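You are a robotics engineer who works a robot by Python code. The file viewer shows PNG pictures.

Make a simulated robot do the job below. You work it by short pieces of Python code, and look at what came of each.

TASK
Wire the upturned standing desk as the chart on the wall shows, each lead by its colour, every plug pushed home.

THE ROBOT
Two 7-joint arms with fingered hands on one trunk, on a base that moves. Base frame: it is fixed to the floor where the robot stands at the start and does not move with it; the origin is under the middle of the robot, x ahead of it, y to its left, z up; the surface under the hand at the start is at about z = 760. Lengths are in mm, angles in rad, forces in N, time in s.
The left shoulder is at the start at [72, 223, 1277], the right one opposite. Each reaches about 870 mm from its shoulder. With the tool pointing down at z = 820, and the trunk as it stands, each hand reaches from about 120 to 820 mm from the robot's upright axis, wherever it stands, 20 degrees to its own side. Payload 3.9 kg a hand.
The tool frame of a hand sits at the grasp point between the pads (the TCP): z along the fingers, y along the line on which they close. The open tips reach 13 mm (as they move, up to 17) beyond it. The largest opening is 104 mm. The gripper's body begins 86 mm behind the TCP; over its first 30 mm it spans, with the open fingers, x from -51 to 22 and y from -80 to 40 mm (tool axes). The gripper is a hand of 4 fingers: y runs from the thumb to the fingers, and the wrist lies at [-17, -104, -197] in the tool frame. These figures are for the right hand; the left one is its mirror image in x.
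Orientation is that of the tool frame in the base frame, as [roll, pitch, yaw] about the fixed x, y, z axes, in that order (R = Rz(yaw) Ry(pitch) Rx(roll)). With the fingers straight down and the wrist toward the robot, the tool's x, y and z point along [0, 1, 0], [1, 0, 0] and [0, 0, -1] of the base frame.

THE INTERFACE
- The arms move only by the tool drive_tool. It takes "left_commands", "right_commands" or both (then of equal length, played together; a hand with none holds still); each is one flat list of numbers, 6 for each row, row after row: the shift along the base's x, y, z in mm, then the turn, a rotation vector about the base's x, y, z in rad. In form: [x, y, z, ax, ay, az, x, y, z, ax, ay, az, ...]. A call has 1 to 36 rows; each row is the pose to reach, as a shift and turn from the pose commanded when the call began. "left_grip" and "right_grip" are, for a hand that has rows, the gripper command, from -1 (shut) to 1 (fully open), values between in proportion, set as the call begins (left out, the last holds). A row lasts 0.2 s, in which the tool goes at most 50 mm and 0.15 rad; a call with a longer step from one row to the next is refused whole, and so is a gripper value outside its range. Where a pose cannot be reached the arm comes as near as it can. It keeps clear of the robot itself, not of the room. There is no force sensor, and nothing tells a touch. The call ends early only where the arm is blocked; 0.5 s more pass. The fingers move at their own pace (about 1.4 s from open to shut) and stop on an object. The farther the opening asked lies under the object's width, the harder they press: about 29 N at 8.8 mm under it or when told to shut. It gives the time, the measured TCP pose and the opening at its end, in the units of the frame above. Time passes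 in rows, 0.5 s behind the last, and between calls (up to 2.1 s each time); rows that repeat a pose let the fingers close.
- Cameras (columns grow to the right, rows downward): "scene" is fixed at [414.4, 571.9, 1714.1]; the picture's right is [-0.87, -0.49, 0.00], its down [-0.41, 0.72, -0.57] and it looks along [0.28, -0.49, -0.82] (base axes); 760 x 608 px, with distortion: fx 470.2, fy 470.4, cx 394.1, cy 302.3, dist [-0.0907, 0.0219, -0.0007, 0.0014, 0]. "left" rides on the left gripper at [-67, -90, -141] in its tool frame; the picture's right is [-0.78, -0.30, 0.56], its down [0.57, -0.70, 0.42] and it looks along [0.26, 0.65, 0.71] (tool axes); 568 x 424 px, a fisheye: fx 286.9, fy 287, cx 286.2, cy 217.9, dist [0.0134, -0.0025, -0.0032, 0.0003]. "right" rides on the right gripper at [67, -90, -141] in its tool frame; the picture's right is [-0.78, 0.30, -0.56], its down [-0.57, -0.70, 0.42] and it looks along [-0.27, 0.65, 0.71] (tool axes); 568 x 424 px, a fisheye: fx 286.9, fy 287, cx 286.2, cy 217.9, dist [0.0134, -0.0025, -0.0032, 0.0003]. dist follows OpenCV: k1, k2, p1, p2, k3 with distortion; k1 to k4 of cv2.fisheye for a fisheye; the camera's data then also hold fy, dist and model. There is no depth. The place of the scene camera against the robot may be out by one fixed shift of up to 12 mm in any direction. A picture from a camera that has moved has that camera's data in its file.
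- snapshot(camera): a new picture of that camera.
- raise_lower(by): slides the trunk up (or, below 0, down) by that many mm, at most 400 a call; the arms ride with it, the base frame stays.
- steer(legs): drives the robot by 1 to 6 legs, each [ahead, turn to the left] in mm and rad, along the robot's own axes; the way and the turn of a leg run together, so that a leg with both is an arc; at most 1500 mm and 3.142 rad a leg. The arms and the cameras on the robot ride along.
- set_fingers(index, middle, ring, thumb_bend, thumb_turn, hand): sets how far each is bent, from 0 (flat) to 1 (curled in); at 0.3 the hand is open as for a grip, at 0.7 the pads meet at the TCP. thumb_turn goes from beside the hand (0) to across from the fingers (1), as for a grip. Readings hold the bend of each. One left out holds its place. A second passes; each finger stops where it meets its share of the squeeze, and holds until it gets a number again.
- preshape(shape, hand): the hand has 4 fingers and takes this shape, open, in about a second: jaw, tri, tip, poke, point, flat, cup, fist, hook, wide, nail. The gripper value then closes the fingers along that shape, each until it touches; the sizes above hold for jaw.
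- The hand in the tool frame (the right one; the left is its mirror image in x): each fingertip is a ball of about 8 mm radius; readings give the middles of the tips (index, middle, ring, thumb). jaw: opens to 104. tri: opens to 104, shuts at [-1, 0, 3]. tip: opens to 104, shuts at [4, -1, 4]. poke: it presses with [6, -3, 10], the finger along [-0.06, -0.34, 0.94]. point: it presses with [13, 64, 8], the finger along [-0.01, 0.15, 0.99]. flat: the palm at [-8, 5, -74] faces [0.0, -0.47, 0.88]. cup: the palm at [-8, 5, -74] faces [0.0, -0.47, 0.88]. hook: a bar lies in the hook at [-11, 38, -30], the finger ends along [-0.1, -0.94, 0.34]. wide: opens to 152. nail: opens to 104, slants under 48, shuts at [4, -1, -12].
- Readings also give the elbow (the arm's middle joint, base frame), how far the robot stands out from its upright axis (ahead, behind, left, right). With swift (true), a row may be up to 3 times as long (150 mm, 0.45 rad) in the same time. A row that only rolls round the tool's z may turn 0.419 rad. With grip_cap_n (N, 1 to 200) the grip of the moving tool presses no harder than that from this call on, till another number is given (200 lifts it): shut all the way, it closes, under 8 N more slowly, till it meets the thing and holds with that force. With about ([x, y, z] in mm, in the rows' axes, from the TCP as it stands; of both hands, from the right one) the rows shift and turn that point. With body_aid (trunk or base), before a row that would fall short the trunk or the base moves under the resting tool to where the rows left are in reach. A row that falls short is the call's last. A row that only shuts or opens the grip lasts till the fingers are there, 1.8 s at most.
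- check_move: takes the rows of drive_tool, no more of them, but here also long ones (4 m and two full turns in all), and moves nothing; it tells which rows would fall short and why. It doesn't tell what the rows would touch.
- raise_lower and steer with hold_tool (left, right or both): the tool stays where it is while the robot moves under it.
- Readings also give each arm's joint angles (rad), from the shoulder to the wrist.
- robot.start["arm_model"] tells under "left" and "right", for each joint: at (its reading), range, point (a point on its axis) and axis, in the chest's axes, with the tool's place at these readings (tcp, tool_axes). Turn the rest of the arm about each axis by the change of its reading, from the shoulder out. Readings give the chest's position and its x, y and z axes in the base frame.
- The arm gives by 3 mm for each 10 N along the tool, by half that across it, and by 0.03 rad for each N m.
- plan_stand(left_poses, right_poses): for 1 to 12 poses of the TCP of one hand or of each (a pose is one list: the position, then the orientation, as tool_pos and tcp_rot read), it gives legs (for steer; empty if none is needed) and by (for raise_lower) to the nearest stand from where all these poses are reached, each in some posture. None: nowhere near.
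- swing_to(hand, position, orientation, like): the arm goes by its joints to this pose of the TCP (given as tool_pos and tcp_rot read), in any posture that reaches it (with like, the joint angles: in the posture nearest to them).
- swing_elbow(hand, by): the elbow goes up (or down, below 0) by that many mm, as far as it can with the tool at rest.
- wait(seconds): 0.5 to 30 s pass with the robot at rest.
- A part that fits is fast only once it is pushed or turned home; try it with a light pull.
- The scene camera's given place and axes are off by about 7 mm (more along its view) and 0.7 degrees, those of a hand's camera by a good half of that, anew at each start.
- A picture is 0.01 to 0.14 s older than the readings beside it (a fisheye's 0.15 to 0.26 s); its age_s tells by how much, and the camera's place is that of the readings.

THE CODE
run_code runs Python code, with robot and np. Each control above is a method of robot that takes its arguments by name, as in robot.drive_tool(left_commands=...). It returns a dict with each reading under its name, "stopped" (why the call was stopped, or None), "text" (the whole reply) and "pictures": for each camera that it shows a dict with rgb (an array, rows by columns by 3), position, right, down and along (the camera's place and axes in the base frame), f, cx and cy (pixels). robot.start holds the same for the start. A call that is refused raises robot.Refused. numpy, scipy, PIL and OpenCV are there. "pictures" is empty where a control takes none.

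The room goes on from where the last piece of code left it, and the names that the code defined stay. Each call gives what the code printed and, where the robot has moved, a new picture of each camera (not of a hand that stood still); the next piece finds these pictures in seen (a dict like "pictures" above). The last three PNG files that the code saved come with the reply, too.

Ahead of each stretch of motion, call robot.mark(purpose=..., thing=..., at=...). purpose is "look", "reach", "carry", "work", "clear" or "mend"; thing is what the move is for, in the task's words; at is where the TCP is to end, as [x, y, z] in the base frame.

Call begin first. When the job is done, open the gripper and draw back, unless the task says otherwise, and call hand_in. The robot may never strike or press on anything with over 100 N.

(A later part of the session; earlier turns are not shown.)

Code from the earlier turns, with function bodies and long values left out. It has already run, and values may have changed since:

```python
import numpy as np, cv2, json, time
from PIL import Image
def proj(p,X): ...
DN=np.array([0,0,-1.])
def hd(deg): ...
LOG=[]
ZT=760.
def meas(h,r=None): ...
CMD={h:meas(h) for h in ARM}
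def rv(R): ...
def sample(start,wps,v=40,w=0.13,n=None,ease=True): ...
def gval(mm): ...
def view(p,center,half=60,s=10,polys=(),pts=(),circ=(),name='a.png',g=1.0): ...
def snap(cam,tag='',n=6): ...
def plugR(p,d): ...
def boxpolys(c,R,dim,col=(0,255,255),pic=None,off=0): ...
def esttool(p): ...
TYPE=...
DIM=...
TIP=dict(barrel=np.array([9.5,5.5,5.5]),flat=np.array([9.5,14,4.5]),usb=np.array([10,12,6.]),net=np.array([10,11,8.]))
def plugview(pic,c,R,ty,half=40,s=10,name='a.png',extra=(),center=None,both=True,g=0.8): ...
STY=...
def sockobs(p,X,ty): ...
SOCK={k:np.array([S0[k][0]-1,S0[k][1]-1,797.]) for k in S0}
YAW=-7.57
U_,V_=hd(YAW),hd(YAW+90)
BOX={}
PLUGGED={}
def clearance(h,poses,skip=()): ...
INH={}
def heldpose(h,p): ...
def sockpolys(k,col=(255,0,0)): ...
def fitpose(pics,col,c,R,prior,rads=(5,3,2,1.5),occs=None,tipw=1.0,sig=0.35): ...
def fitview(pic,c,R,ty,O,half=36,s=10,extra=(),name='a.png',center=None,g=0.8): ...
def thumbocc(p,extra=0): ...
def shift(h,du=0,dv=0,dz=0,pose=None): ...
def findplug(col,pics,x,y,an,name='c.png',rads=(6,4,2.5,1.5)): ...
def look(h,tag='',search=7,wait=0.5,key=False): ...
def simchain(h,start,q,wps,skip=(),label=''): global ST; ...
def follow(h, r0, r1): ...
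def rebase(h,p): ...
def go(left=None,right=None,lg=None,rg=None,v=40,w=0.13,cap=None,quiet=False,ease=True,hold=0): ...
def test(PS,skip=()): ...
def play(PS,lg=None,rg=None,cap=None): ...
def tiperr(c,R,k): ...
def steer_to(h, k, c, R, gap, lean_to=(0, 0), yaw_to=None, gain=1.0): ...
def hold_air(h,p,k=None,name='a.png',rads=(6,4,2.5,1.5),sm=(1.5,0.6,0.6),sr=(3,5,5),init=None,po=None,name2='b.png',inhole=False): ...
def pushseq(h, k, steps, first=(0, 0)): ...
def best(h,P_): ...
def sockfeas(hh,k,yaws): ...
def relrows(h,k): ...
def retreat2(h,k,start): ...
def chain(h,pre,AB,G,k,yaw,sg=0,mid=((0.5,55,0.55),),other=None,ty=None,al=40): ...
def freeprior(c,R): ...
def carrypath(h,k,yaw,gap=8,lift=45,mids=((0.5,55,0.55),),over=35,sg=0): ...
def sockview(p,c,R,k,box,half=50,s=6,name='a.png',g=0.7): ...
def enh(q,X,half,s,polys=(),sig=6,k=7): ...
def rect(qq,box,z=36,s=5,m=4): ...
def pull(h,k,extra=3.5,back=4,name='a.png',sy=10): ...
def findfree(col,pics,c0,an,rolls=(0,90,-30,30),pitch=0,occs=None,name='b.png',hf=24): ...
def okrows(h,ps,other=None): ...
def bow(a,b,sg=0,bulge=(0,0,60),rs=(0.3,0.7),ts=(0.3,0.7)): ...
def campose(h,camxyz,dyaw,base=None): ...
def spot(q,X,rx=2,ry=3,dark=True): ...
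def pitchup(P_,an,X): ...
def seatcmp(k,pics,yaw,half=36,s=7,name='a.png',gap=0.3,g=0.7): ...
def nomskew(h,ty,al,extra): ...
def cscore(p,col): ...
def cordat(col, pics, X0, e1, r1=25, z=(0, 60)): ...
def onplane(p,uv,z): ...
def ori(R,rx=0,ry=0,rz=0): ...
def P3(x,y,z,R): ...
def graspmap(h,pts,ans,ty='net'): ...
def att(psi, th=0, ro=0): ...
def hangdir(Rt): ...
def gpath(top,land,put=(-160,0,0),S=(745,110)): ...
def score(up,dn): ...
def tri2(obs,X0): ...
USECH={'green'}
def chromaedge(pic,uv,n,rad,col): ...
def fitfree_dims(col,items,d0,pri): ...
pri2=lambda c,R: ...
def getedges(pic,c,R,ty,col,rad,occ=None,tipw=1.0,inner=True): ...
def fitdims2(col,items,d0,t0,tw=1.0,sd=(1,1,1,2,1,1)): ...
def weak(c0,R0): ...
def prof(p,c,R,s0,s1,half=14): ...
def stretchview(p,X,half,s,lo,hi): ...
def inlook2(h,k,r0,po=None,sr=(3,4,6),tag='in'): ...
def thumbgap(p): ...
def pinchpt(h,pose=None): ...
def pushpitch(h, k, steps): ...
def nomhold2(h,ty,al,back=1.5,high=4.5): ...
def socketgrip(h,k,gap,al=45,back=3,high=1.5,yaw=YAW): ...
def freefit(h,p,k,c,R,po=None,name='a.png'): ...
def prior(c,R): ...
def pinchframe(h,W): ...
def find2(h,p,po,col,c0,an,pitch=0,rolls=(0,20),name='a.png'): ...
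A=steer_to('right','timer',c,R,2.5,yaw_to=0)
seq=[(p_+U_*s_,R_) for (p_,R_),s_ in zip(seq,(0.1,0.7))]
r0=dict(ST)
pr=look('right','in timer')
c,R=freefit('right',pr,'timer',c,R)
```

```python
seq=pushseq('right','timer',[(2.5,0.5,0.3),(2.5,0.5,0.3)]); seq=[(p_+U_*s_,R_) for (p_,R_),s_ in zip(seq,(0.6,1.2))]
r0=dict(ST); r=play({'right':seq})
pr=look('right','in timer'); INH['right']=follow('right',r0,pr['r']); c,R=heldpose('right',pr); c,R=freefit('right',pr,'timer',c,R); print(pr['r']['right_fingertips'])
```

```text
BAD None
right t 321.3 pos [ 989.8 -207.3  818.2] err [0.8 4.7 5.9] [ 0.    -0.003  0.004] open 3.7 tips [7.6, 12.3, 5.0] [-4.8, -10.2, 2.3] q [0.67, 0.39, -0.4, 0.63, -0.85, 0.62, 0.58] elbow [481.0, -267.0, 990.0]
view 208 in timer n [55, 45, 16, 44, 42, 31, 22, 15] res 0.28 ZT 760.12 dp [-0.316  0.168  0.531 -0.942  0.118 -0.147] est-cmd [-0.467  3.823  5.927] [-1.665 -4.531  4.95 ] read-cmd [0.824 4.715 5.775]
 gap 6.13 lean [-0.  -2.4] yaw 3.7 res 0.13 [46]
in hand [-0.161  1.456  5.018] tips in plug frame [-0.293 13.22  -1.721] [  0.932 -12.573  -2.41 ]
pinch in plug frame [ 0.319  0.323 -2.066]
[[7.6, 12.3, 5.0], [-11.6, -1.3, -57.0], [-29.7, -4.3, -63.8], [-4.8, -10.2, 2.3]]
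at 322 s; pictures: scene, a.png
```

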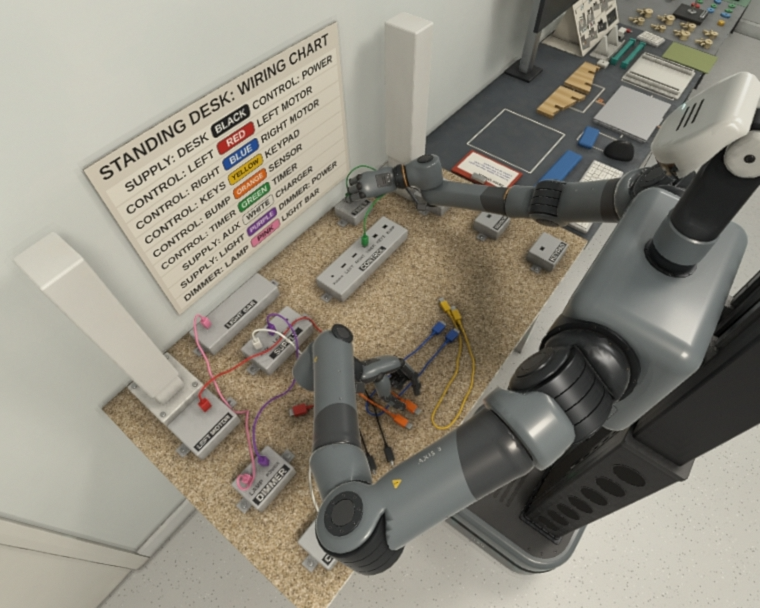

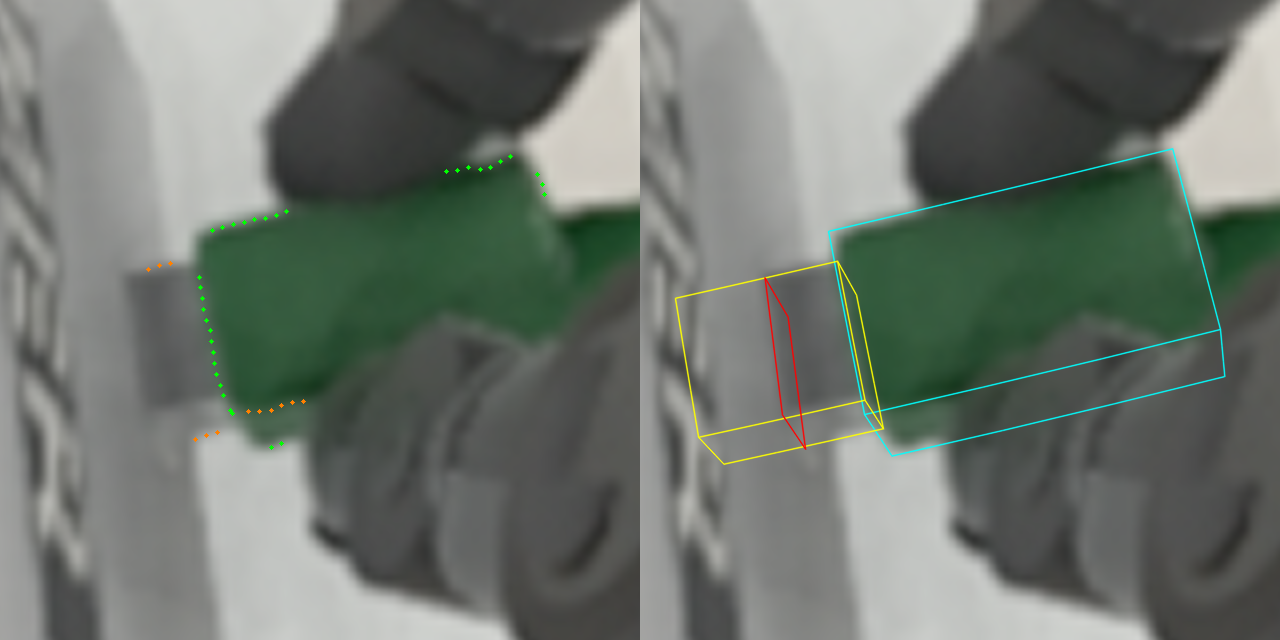

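```python
seq=[shift('right',-0.6,1.5,0),shift('right',-1.0,3.0,0)]
r0=dict(ST); r=play({'right':seq})
pr=look('right','in timer'); INH['right']=follow('right',r0,pr['r']); c,R=heldpose('right',pr); c,R=freefit('right',pr,'timer',c,R); print(pr['r']['right_fingertips']); clearance('right',[esttool(pr)])
```

```text
BAD None
right t 322.5 pos [ 988.  -207.3  818.1] err [-0.4  1.6  5.8] [-0.003 -0.004  0.003] open 4.0 tips [7.6, 12.3, 5.0] [-5.4, -9.6, 1.9] q [0.66, 0.39, -0.4, 0.65, -0.86, 0.61, 0.58] elbow [483.0, -270.0, 987.0]
view 209 in timer n [54, 47, 16, 40, 45, 32, 21, 17] res 0.27 ZT 760.12 dp [ 0.065  0.515  0.312  0.863  0.152 -0.83 ] est-cmd [-0.215  1.667  5.511] [-2.715 -4.646  2.564] read-cmd [-0.38   1.71   5.775]
 gap 5.72 lean [-0.9 -4.7] yaw 3.5 res 0.13 [46]
in hand [-0.544  1.594  5.606] tips in plug frame [-0.813 13.219 -2.431] [  0.488 -12.399  -2.943]
pinch in plug frame [-0.163  0.41  -2.687]
[[7.6, 12.3, 5.0], [-11.6, -1.3, -57.0], [-29.7, -4.3, -63.8], [-5.4, -9.6, 1.9]]
 clear: [('wrist5', (3.4, 'rmotor', 0)), ('thumbIP', (10.1, 'timer', 0)), ('idxDIP', (26.4, 'timer', 0)), ('thumbbase', (30.7, 'timer', 0)), ('wrist', (31.7, 'Rcol', 0))]
 ik: maxerr 0.0 0.000 minmargin 0.61 qend [ 0.662  0.387 -0.407  0.644 -0.852  0.613  0.579] elbow [ 480. -271.  987.]
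at 323 s; pictures: scene, a.png
```

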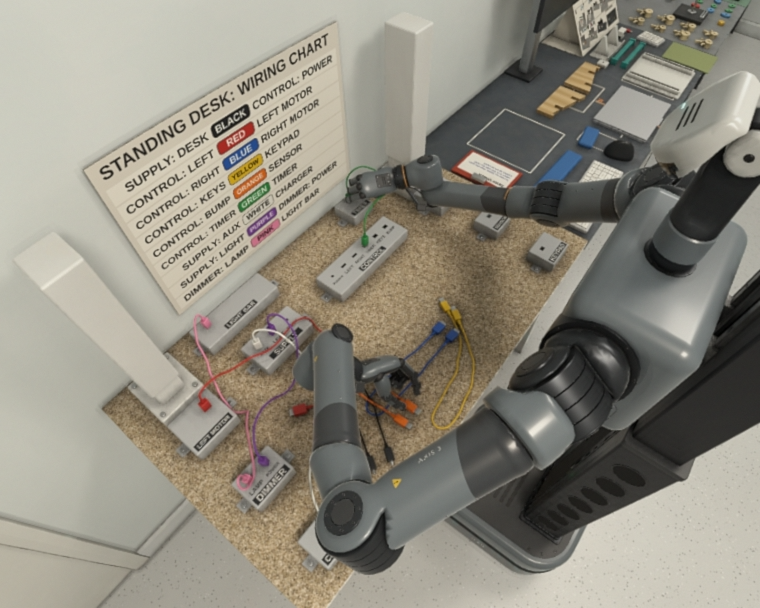

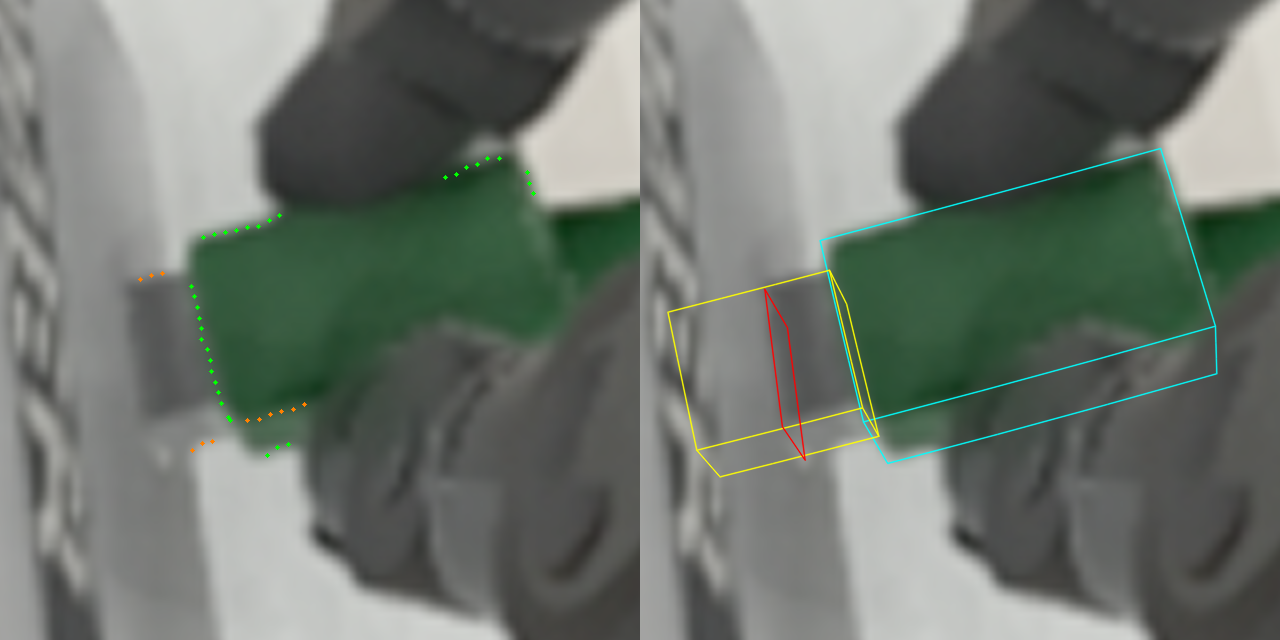

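```python
USECH|={'blue'}
p=LOG[202]; a=onplane(p,(94,272),ZT+7); b_=onplane(p,(62,262),ZT+7); print(a,b_)
cB1,aB1=findplug('blue',[LOG[202],LOG[200],LOG[196]],a[0],a[1],-98,name=None)
R_=plugR(hd(aB1),DN)
im1=np.hstack([plugview(q,cB1,R_,'flat',34,6,name=None,g=0.8) for q in (LOG[202],)]); 
ims=[]
for i in (196,200,202):
    q=LOG[i]; k='lmotor'; R0=plugR(DN,hd(YAW)); ims.append(np.hstack([view(q,SOCK[k]+[0,0,12],14,14,name=None,g=0.7)[0],view(q,SOCK[k]+[0,0,12],14,14,name=None,g=0.7,polys=boxpolys(SOCK[k]+[0,0,13.75],R0,DIM['flat'],pic=q))[0]]))
Image.fromarray(im1).save('a.png'); Image.fromarray(np.vstack(ims)).save('b.png')
ims=[]
for i,k in ((71,'lmotor'),(72,'lmotor'),(144,'s_light')):
    q=LOG[i]; R0=plugR(DN,hd(YAW)); ims.append(np.hstack([view(q,SOCK[k]+[0,0,10],40,5,name=None,g=0.6)[0],view(q,SOCK[k]+[0,0,10],40,5,name=None,g=0.6,polys=boxpolys(SOCK[k]+[0,0,13.75],R0,DIM[STY[k]],pic=q)+sockpolys(k))[0]]))
Image.fromarray(np.vstack(ims)).save('c.png')
```

```text
[600.876  16.693 767.12 ] [565.623  21.078 767.12 ]
blue [600.202  18.416 766.633] yaw -102.5 res 0.21 [121, 113, 101]
at 323 s; pictures: a.png, b.png, c.png
```

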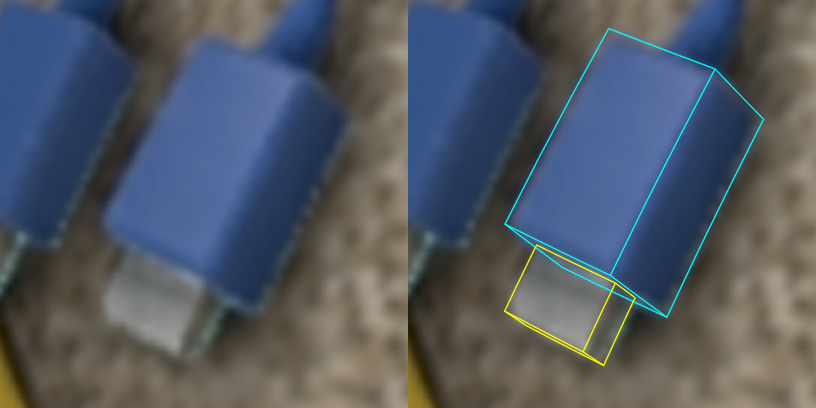

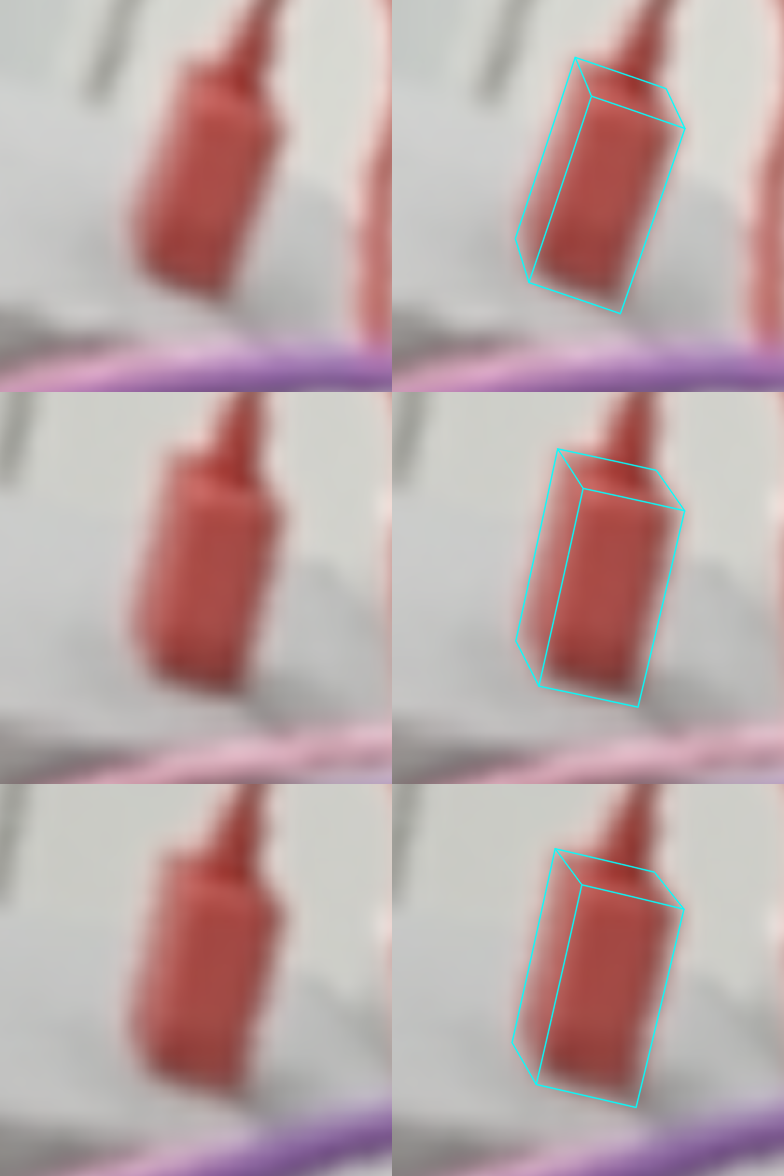

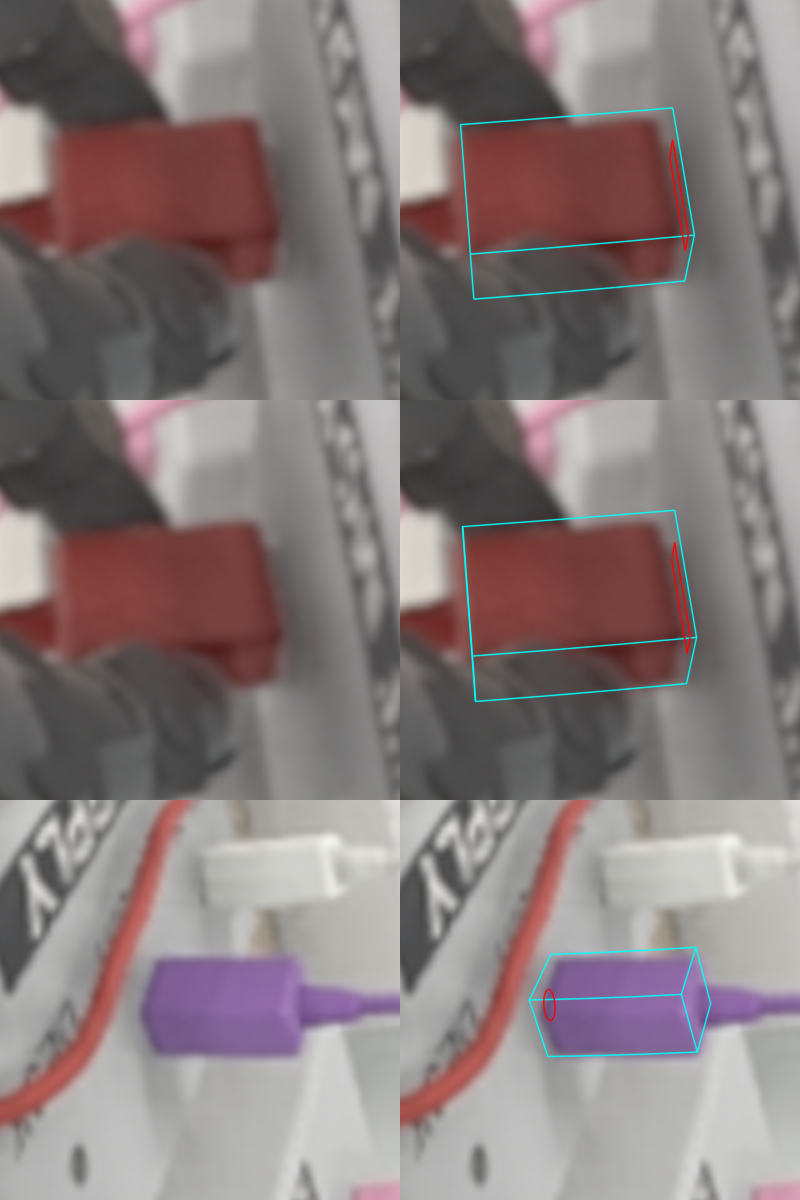

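```python
seq=pushpitch('right','timer',[(0.8,0,0,-1.5,0.2,2.0),(1.2,0,-1,-1.5,0.3,2.0)]); clearance('right',[(p_+[0,0,6],R_) for p_,R_ in seq])
r0=dict(ST); r=play({'right':seq})
pr=look('right','in timer'); INH['right']=follow('right',r0,pr['r']); c,R=heldpose('right',pr); c,R=freefit('right',pr,'timer',c,R); print(pr['r']['right_fingertips'])
```

```text
clear: [('wrist5', (6.0, 'rmotor', 0)), ('thumbIP', (11.0, 'timer', 1)), ('idxDIP', (23.6, 'timer', 1)), ('wrist', (30.6, 'Rcol', 0)), ('thumbbase', (32.5, 'timer', 0))]
 ik: maxerr 0.0 0.000 minmargin 0.62 qend [ 0.655  0.409 -0.434  0.677 -0.884  0.563  0.608] elbow [ 477. -276.  988.]
BAD None
right t 323.7 pos [ 988.8 -207.7  818.3] err [0.2 5.1 7.9] [ 0.002 -0.004  0.008] open 3.8 tips [7.6, 12.3, 5.0] [-5.4, -9.6, 1.9] q [0.66, 0.4, -0.42, 0.67, -0.89, 0.57, 0.6] elbow [481.0, -275.0, 989.0]
view 210 in timer n [61, 47, 43, 18, 50, 30, 20, 24] res 0.26 ZT 760.12 dp [ 0.178  0.334 -0.407  0.473  0.654 -0.33 ] est-cmd [0.095 5.122 6.747] [ 4.031 -4.908  9.603] read-cmd [0.036 4.869 7.774]
 gap 5.79 lean [-0.3 -3.4] yaw 3.3 res 0.22 [47]
in hand [-0.559  1.878  4.464] tips in plug frame [ 0.875 13.13  -1.523] [  0.481 -12.513  -2.22 ]
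pinch in plug frame [ 0.678  0.308 -1.871]
[[7.6, 12.3, 5.0], [-11.6, -1.3, -57.0], [-29.7, -4.3, -63.8], [-5.4, -9.6, 1.9]]
at 324 s; pictures: scene, a.png
```

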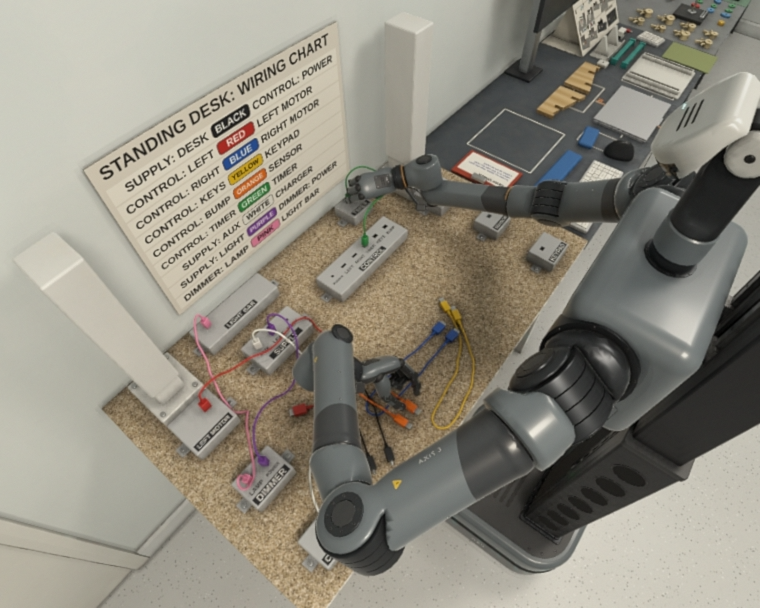

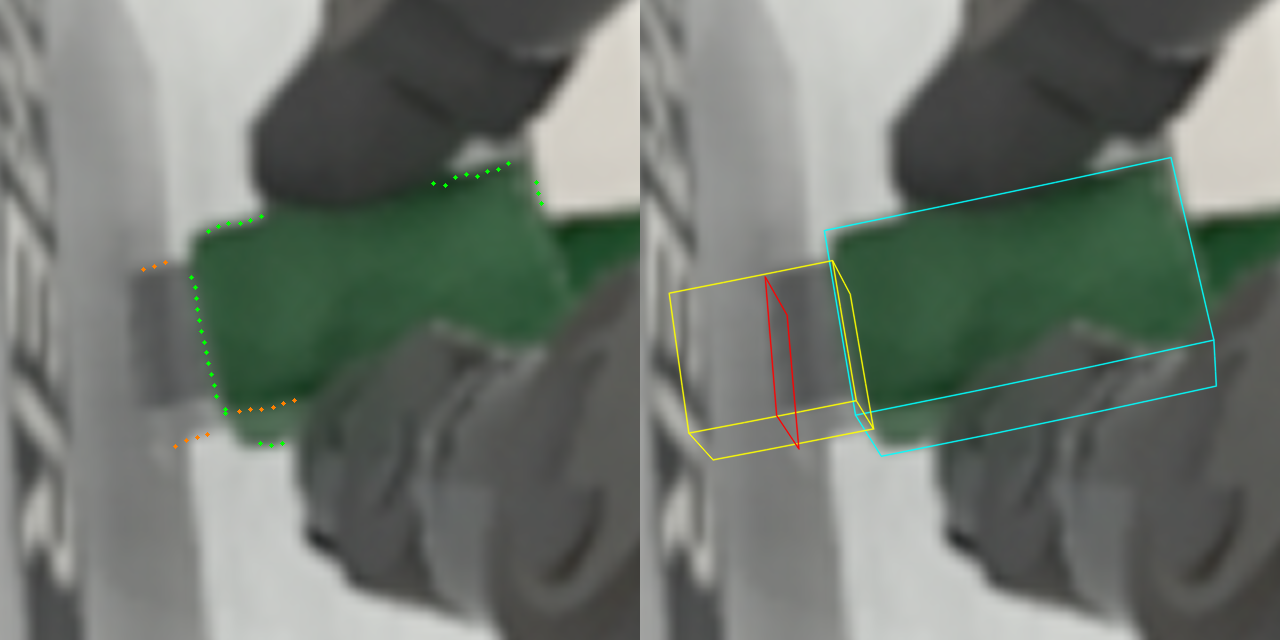

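```python
seq=[shift('right',-0.6,0,3.5),shift('right',-1.3,0,7.0)]
r0=dict(ST); r=play({'right':seq})
pr=look('right','in timer'); INH['right']=follow('right',r0,pr['r']); c,R=heldpose('right',pr); c,R=freefit('right',pr,'timer',c,R); print(pr['r']['right_fingertips'])
```

```text
right t 324.8 pos [ 988.  -208.7  818.9] err [0.7 3.9 1.5] [0.006 0.004 0.003] open 3.9 tips [7.6, 12.3, 5.0] [-4.8, -10.6, 1.5] q [0.64, 0.42, -0.44, 0.71, -0.9, 0.56, 0.64] elbow [475.0, -278.0, 987.0]
view 211 in timer n [68, 53, 54, 19, 48, 30, 25, 21] res 0.25 ZT 760.13 dp [-0.367 -0.26  -0.184  1.141 -0.074 -1.049] est-cmd [0.424 3.405 0.888] [4.685 2.337 3.282] read-cmd [0.624 3.698 1.574]
 gap 5.76 lean [1.1 1. ] yaw 4.4 res 0.17 [53]
in hand [0.072 1.624 5.366] tips in plug frame [ 0.713 12.963 -1.496] [ -1.14  -13.154  -3.714]
pinch in plug frame [-0.213 -0.095 -2.605]
[[7.6, 12.3, 5.0], [-11.6, -1.3, -57.0], [-29.7, -4.3, -63.8], [-4.8, -10.6, 1.5]]
at 325 s; pictures: scene, a.png
```

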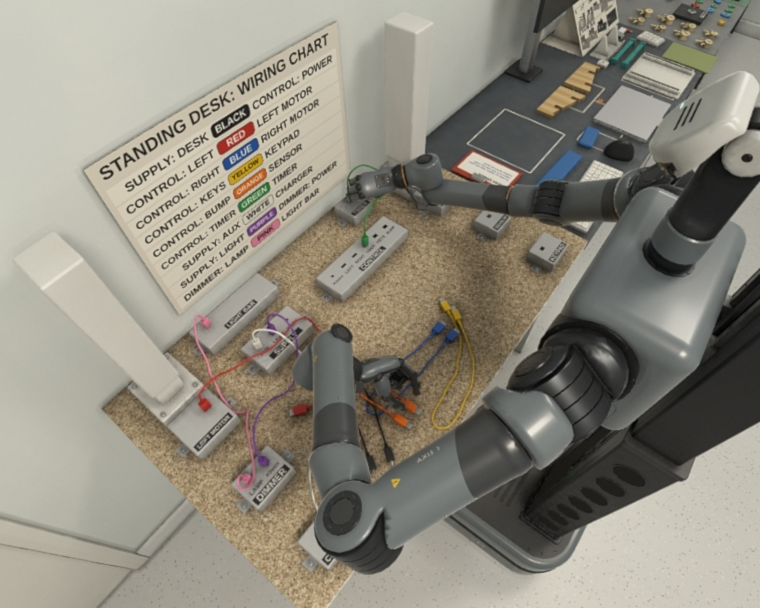

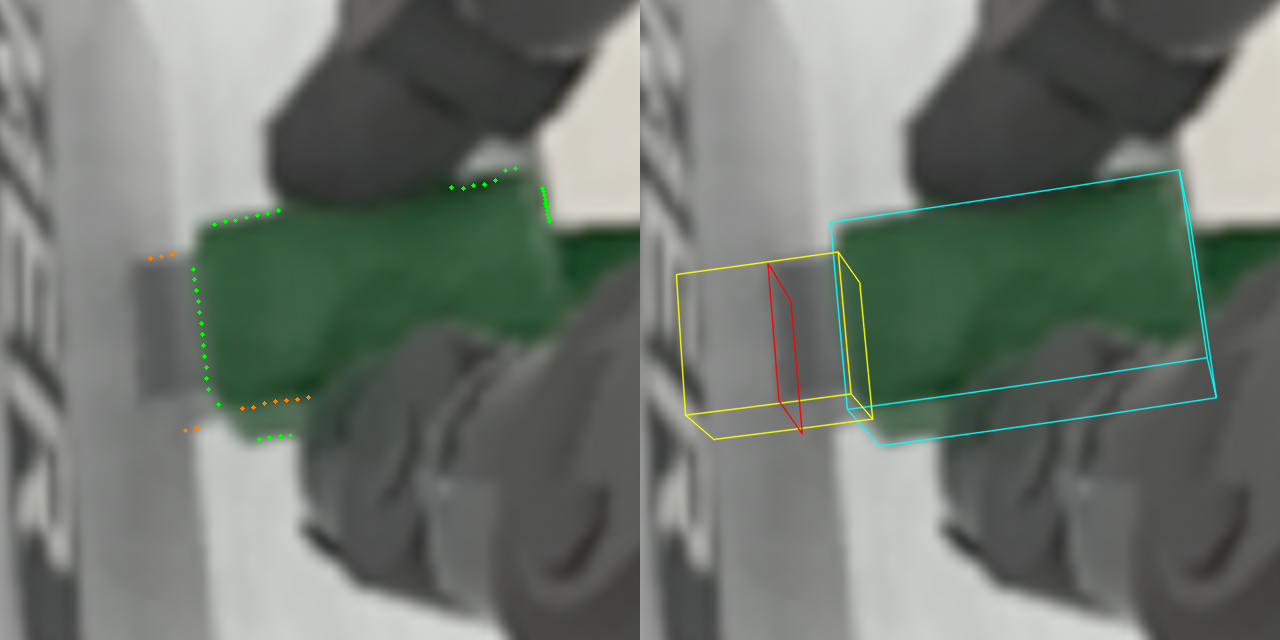

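```python
seq=[shift('right',0.5,-0.3,-3),shift('right',1.2,-0.8,-6),shift('right',2.0,-1.3,-9.5)]
r0=dict(ST); r=play({'right':seq})
pr=look('right','in timer'); INH['right']=follow('right',r0,pr['r']); c,R=heldpose('right',pr); c,R=freefit('right',pr,'timer',c,R); print(pr['r']['right_fingertips']); clearance('right',[esttool(pr)])
```

```text
BAD None
right t 326.2 pos [ 988.6 -209.6  815.5] err [-0.5  4.6  7.6] [ 0.006 -0.005  0.003] open 3.8 tips [7.6, 12.3, 5.0] [-6.2, -9.9, 1.5] q [0.65, 0.4, -0.42, 0.67, -0.88, 0.57, 0.59] elbow [478.0, -274.0, 986.0]
view 212 in timer n [57, 48, 19, 43, 51, 31, 24, 22] res 0.24 ZT 760.13 dp [-0.252  0.196  0.291 -0.288 -0.193  0.647] est-cmd [-0.78   5.349  7.996] [ 6.122 -5.793  5.485] read-cmd [-0.387  4.65   7.374]
 gap 5.09 lean [-0.9 -2.2] yaw 3.5 res 0.18 [40]
in hand [-0.931  2.792  4.525] tips in plug frame [ 1.822 13.329 -2.169] [  1.044 -12.095  -2.397]
pinch in plug frame [ 1.433  0.617 -2.283]
[[8.2, 12.9, 4.9], [-11.6, -1.3, -57.0], [-29.7, -4.3, -63.8], [-5.0, -8.7, 2.4]]
 clear: [('wrist5', (6.2, 'rmotor', 0)), ('thumbIP', (9.6, 'timer', 0)), ('idxDIP', (23.3, 'timer', 0)), ('thumbbase', (30.7, 'timer', 0)), ('wrist', (35.5, 'Rcol', 0))]
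 ik: maxerr 0.0 0.000 minmargin 0.64 qend [ 0.655  0.403 -0.427  0.674 -0.879  0.571  0.596] elbow [ 477. -273.  986.]
at 327 s; pictures: scene, a.png
```

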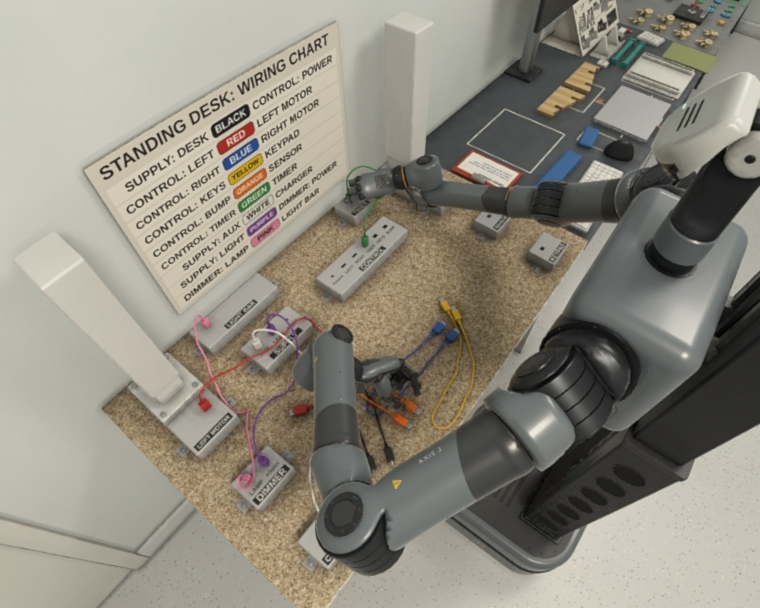

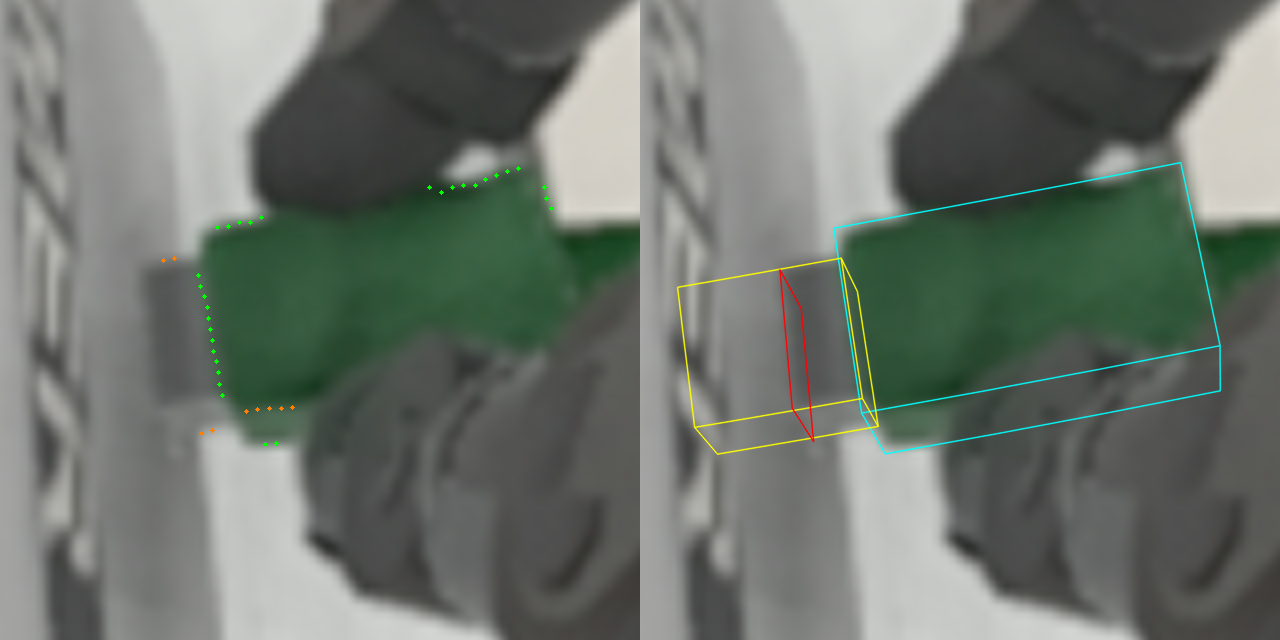

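```python
seq=[shift('right',-0.8,0.6,4),shift('right',-1.5,1.5,8),shift('right',-2.2,3.0,11.7)]
robot.mark(purpose='work',thing='light pull on green plug',at=seq[-1][0].tolist())
r0=dict(ST); r=play({'right':seq})
pr=look('right','pull timer'); INH['right']=follow('right',r0,pr['r']); c,R=heldpose('right',pr); c,R=freefit('right',pr,'timer',c,R); print(pr['r']['right_fingertips'])
```

```text
right t 327.6 pos [ 987.7 -210.   818.9] err [ 0.4  0.9 -0.7] [0.002 0.007 0.001] open 3.6 tips [7.9, 11.5, 4.8] [-5.4, -10.6, 2.0] q [0.64, 0.42, -0.44, 0.72, -0.9, 0.55, 0.64] elbow [474.0, -281.0, 984.0]
view 213 pull timer n [68, 55, 53, 19, 50, 32, 24, 19] res 0.25 ZT 760.14 dp [-0.52   0.683 -0.684  0.789  1.97   1.586] est-cmd [ 0.513  1.688 -1.683] [1.686 5.157 1.21 ] read-cmd [ 0.799  0.787 -0.426]
 gap 5.69 lean [1.7 1.1] yaw 3.8 res 0.15 [55]
in hand [-0.049  1.538  4.957] tips in plug frame [ 1.435 12.519 -1.914] [ -0.998 -13.302  -2.6  ]
pinch in plug frame [ 0.219 -0.392 -2.257]
[[7.9, 11.5, 4.8], [-11.6, -1.3, -57.0], [-29.7, -4.3, -63.8], [-5.4, -10.6, 2.0]]
at 328 s; pictures: scene, a.png
```

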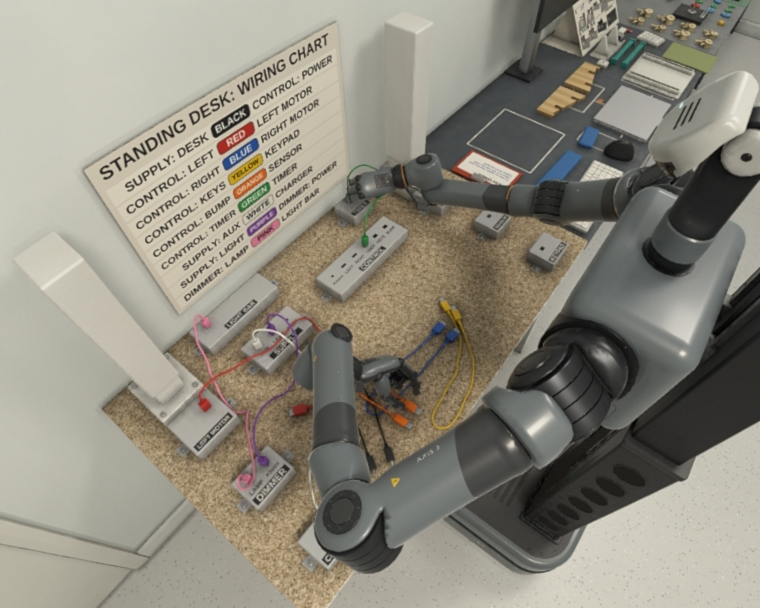

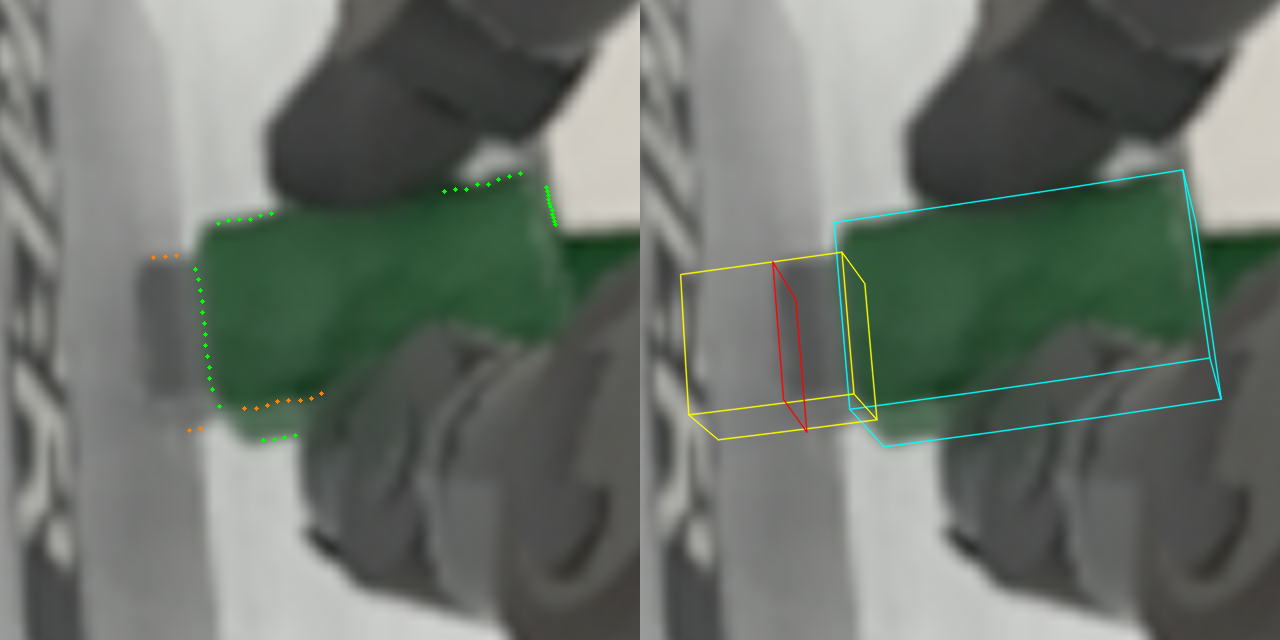

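```python
PLUGGED['timer']='green'
t,Rt=esttool(pr); rel=[(t+[-0.3,-0.8,0.0],CMD['right'][1])]; sv=CMD['right']; CMD['right']=rel[0]; rel+=pushseq('right','timer',[(-1.5,-2)]); CMD['right']=sv
rt=retreat2('right','timer',rel[-1]); e=(rt[-1][0]+[-75,-18,42],rt[-1][1]); print([x[0] for x in rel+rt+[e]])
ps_=sample(rel[-1],rt+[e],v=30); ok=test({'right':rel+ps_},skip=('timer',))
if ok:
    robot.mark(purpose='clear',thing='green plug in TIMER',at=e[0].tolist())
    r=play({'right':rel},rg=gval(26))
    if r['right_opening']>18: r=play({'right':ps_})
    pr=look('right','after timer')
    R0=plugR(DN,hd(YAW))
    def standfit(k,pics,occs=None,gap0=None,name='a.png',yaw=YAW):
        ty=STY[k]; R0=plugR(DN,hd(yaw)); g0=TIP[ty][0]-8 if gap0 is None else gap0
        def prior(c,R):
            q=c+R[:,0]*(SOCK[k][2]-c[2])/R[2,0]; return np.r_[(q-SOCK[k])[:2]/0.4,rv(R0.T@R)/np.radians([8,4,8])]
        (c_,R_),inf=fitpose(pics,PLUGGED[k],SOCK[k]+[0,0,g0+DIM[ty][0]/2],R0,prior,rads=(4,3,2,1.5),occs=occs,tipw=0)
        e,ln,yw=tiperr(c_,R_,k); print(k,'depth %.2f'%-e[2],'lean',ln.round(1),'yaw %.1f'%yw,'res %.2f'%inf['res'],inf['n'])
        if name: Image.fromarray(np.vstack([cv2.resize(fitview(p,c_,R_,ty,o[1],hf,330//hf,extra=sockpolys(k),name=None,center=c_+R_[:,0]*4,g=0.7),(1000,500)) for p,o in zip(pics,inf['O']) for hf in [int(np.clip(7500/np.linalg.norm(c_-p['position']),14,40))]])).save(name)
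        return c_,R_
    standfit('timer',[pr],[thumbocc(pr)]); standfit('c_timer',[pr],[thumbocc(pr)],name='b.png')
```

```text
[array([ 987.514, -209.999,  817.944]), array([ 987.561, -209.298,  819.462]), array([ 973.667, -207.231,  830.44 ]), array([ 949.77 , -204.874,  864.393]), array([ 874.77 , -222.874,  906.393])]
right
 clear: [('wrist5', (9.1, 'rmotor', 0)), ('thumbIP', (12.1, 'timer', 0)), ('idxDIP', (25.1, 'timer', 0)), ('thumbbase', (33.6, 'timer', 0)), ('wrist', (36.3, 'Rcol', 0))]
 ik: maxerr 0.0 0.000 minmargin 0.69 qend [ 0.408  1.021 -0.643  1.544 -1.115  0.269  1.268] elbow [ 373. -412. 1043.]
  9 rows; every row is in reach
right t 329.1 pos [ 989.2 -208.9  820.9] err [1.6 0.4 1.4] [ 0.002 -0.001 -0.003] open 26.0 tips [8.3, 21.0, 3.8] [0.4, -22.4, 3.2] q [0.64, 0.43, -0.46, 0.74, -0.92, 0.52, 0.66] elbow [474.0, -284.0, 986.0]
right t 331.0 pos [ 875.5 -221.9  906.8] err [0.7 1.  0.4] [ 0.002  0.001 -0.005] open 25.6 tips [9.3, 18.9, 3.7] [0.4, -22.4, 3.2] q [0.39, 1.0, -0.61, 1.54, -1.17, 0.29, 1.3] elbow [374.0, -408.0, 1035.0]
view 214 after timer n [64, 34, 64, 59, 7, 7, 62, 37, 47, 31] res 0.23 ZT 760.14 dp [-1.144 -0.137  0.401 -1.203 -0.067 -1.988] est-cmd [0.08  0.224 0.701] [ 2.009 -1.368 -1.604] read-cmd [0.83  1.174 0.407]
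timer depth 8.16 lean [-0.1  1.3] yaw 10.6 res 0.25 [40]
Traceback (most recent call last):
  File "code250", line 19, in <module>
    standfit('timer',[pr],[thumbocc(pr)]); standfit('c_timer',[pr],[thumbocc(pr)],name='b.png')
                                           ~~~~~~~~^^^^^^^^^^^^^^^^^^^^^^^^^^^^^^^^^^^^^^^^^^^^
  File "code250", line 15, in standfit
    (c_,R_),inf=fitpose(pics,PLUGGED[k],SOCK[k]+[0,0,g0+DIM[ty][0]/2],R0,prior,rads=(4,3,2,1.5),occs=occs,tipw=0)
                ~~~~~~~^^^^^^^^^^^^^^^^^^^^^^^^^^^^^^^^^^^^^^^^^^^^^^^^^^^^^^^^^^^^^^^^^^^^^^^^^^^^^^^^^^^^^^^^^^
  File "code31", line 83, in fitpose
    C=np.linalg.inv(s.jac.T@s.jac); Jt=np.c_[np.eye(3),-skew(np.array([DIM[ty][0]/2+TIP[ty][0],0,0]))]
numpy.linalg.LinAlgError: Singular matrix
at 332 s; pictures: scene, right, a.png
```

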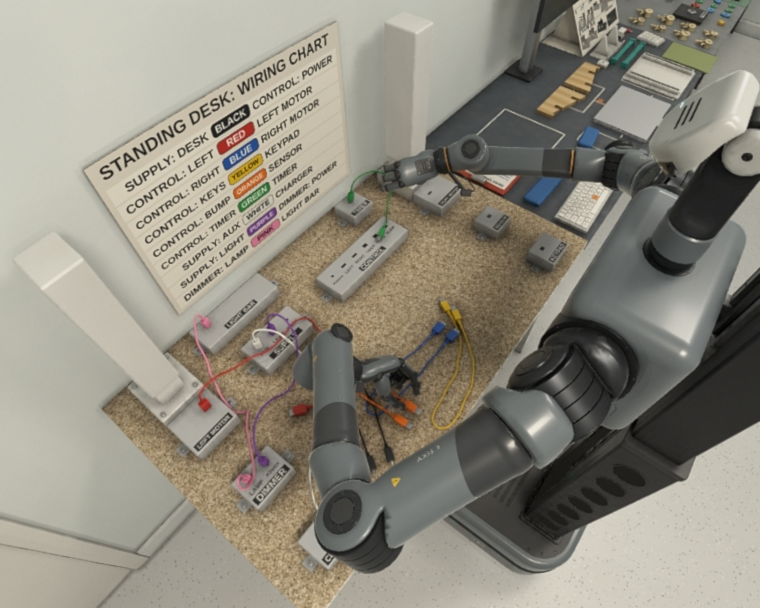

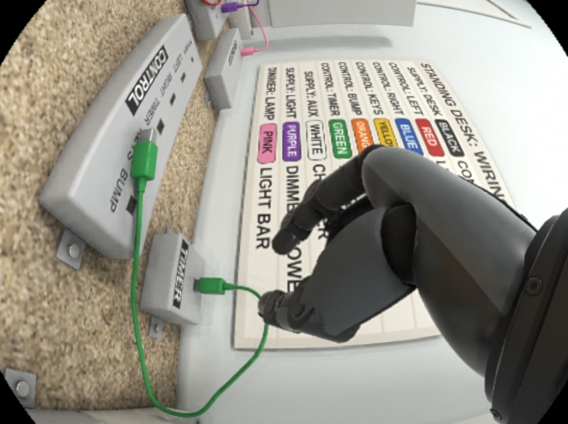

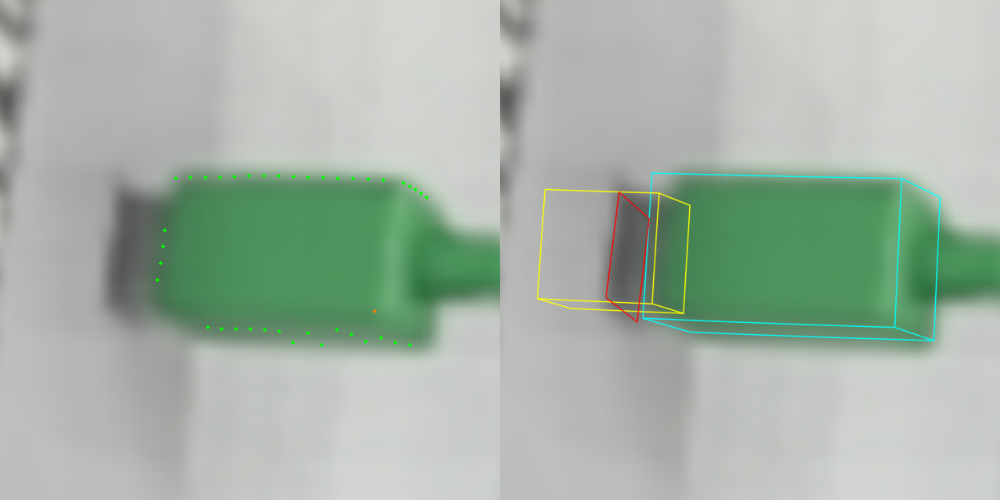

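```python
import inspect
print(PLUGGED); print(BOX); print({k:(SOCK[k].round(1).tolist(),STY[k]) for k in SOCK}); print(TYPE)
print(len(LOG),pr['id'])
for h in ('left','right'): print(h,meas(h)[0],CMD[h][0],ST[h+'_opening'],np.round(ST[h+'_joint angles'],2))
```

```text
{'d_lamp': 'pink', 'lightbar': 'pink', 'lmotor': 'red', 's_light': 'purple', 's_aux': 'white', 'charger': 'white', 'd_power': 'purple', 'c_timer': 'green', 'timer': 'green'}
{'control': (np.float64(818.0795874600067), np.float64(898.6035788778356), np.float64(-85.72039616467141), np.float64(181.3574014189605), 36), 'supply': (np.float64(813.3919690289678), np.float64(900.7234340958431), np.float64(282.6899051935071), np.float64(427.48415101331614), 36), 'lightbar': (np.float64(950.253046307879), np.float64(1028.565865102556), np.float64(257.2762605608683), np.float64(474.40466511739737), 36), 'lmotor': (np.float64(784.213951503624), np.float64(889.5821344837404), np.float64(539.5571148655141), np.float64(645.5762850223141), 36), 'dimmer': (np.float64(622.4301714803637), np.float64(697.7224405517998), np.float64(543.5643348110993), np.float64(640.7534353977466), 36), 'charger': (np.float64(455.5251648113676), np.float64(529.5582211190847), np.float64(548.073182251215), np.float64(638.2073622626328), 36), 'timer': (np.float64(956.0143220924276), np.float64(1030.0589101379928), np.float64(-109.13470075477994), np.float64(-30.158743174353518), 36), 'rmotor': (np.float64(792.0061238790837), np.float64(891.6663201382835), np.float64(-311.301731542683), np.float64(-207.82035942103093), 36), 'sensor': (633, 706, -310, -227, 36), 'keypad': (np.float64(458.83095356633373), np.float64(528.906761385496), np.float64(-309.41404041579455), np.float64(-207.8304685994858), 36), 'Lcol': (920, 1005, 560, 630, 430), 'Rcol':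 (925, 1007, -314, -241, 430), 'Lplate': (888, 1040, 540, 646, 47), 'Rplate': (890, 1040, -350, -205, 47), 'wall': (1055, 1200, -2000, 2000, 1500), 'desk': (420, 1060, -1500, 716, 0)}
{'c_power': ([888.1, 32.7, 796.1], 'barrel'), 'c_left': ([882.6, -8.8, 796.1], 'flat'), 'c_right': ([877.1, -50.4, 796.1], 'flat'), 'c_timer': ([871.5, -91.9, 796.1], 'net'), 'c_keys': ([865.9, -133.4, 796.4], 'usb'), 'c_bump': ([860.5, -175.1, 796.3], 'usb'), 's_aux': ([920.8, 280.3, 796.1], 'barrel'), 's_light': ([914.9, 235.8, 796.2], 'barrel'), 's_desk': ([908.9, 191.3, 796.1], 'barrel'), 'lightbar': ([1058.8, 297.4, 796.1], 'barrel'), 'lmotor': ([923.3, 451.2, 796.1], 'flat'), 'd_lamp': ([751.0, 521.3, 796.8], 'barrel'), 'd_power': ([745.2, 477.7, 796.2], 'barrel'), 'timer': ([992.9, -207.8, 796.1], 'net'), 'rmotor': ([817.5, -351.0, 796.1], 'flat'), 'charger': ([578.2, 506.9, 796.1], 'barrel'), 'keypad': ([468.8, -315.3, 796.3], 'usb'), 'sensor': ([635.4, -352.5, 796.1], 'usb')}
{'pink': 'barrel', 'white': 'barrel', 'purple': 'barrel', 'black': 'barrel', 'red': 'flat', 'blue': 'flat', 'orange': 'usb', 'yellow': 'usb', 'green': 'net'}
215 214
left [575.8 217.6 794.9] [575.203 217.755 793.405] 27.8 [ 0.51  1.23 -0.95  1.93  2.09 -1.31 -0.78]
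right [ 875.6 -221.7  906.8] [ 874.77  -222.874  906.393] 25.6 [ 0.39  1.   -0.61  1.53 -1.17  0.29  1.3 ]
at 332 s; pictures: none, as the robot has not moved
```

```python
ps=snap('scene','after pop')
Image.fromarray(ps['rgb']).resize((1520,1216),Image.LANCZOS).save('a.png')
Image.fromarray(pr['rgb']).resize((1420,1060),Image.LANCZOS).save('b.png')
print(ps['id'])
```

```text
215
at 332 s; pictures: a.png, b.png
```

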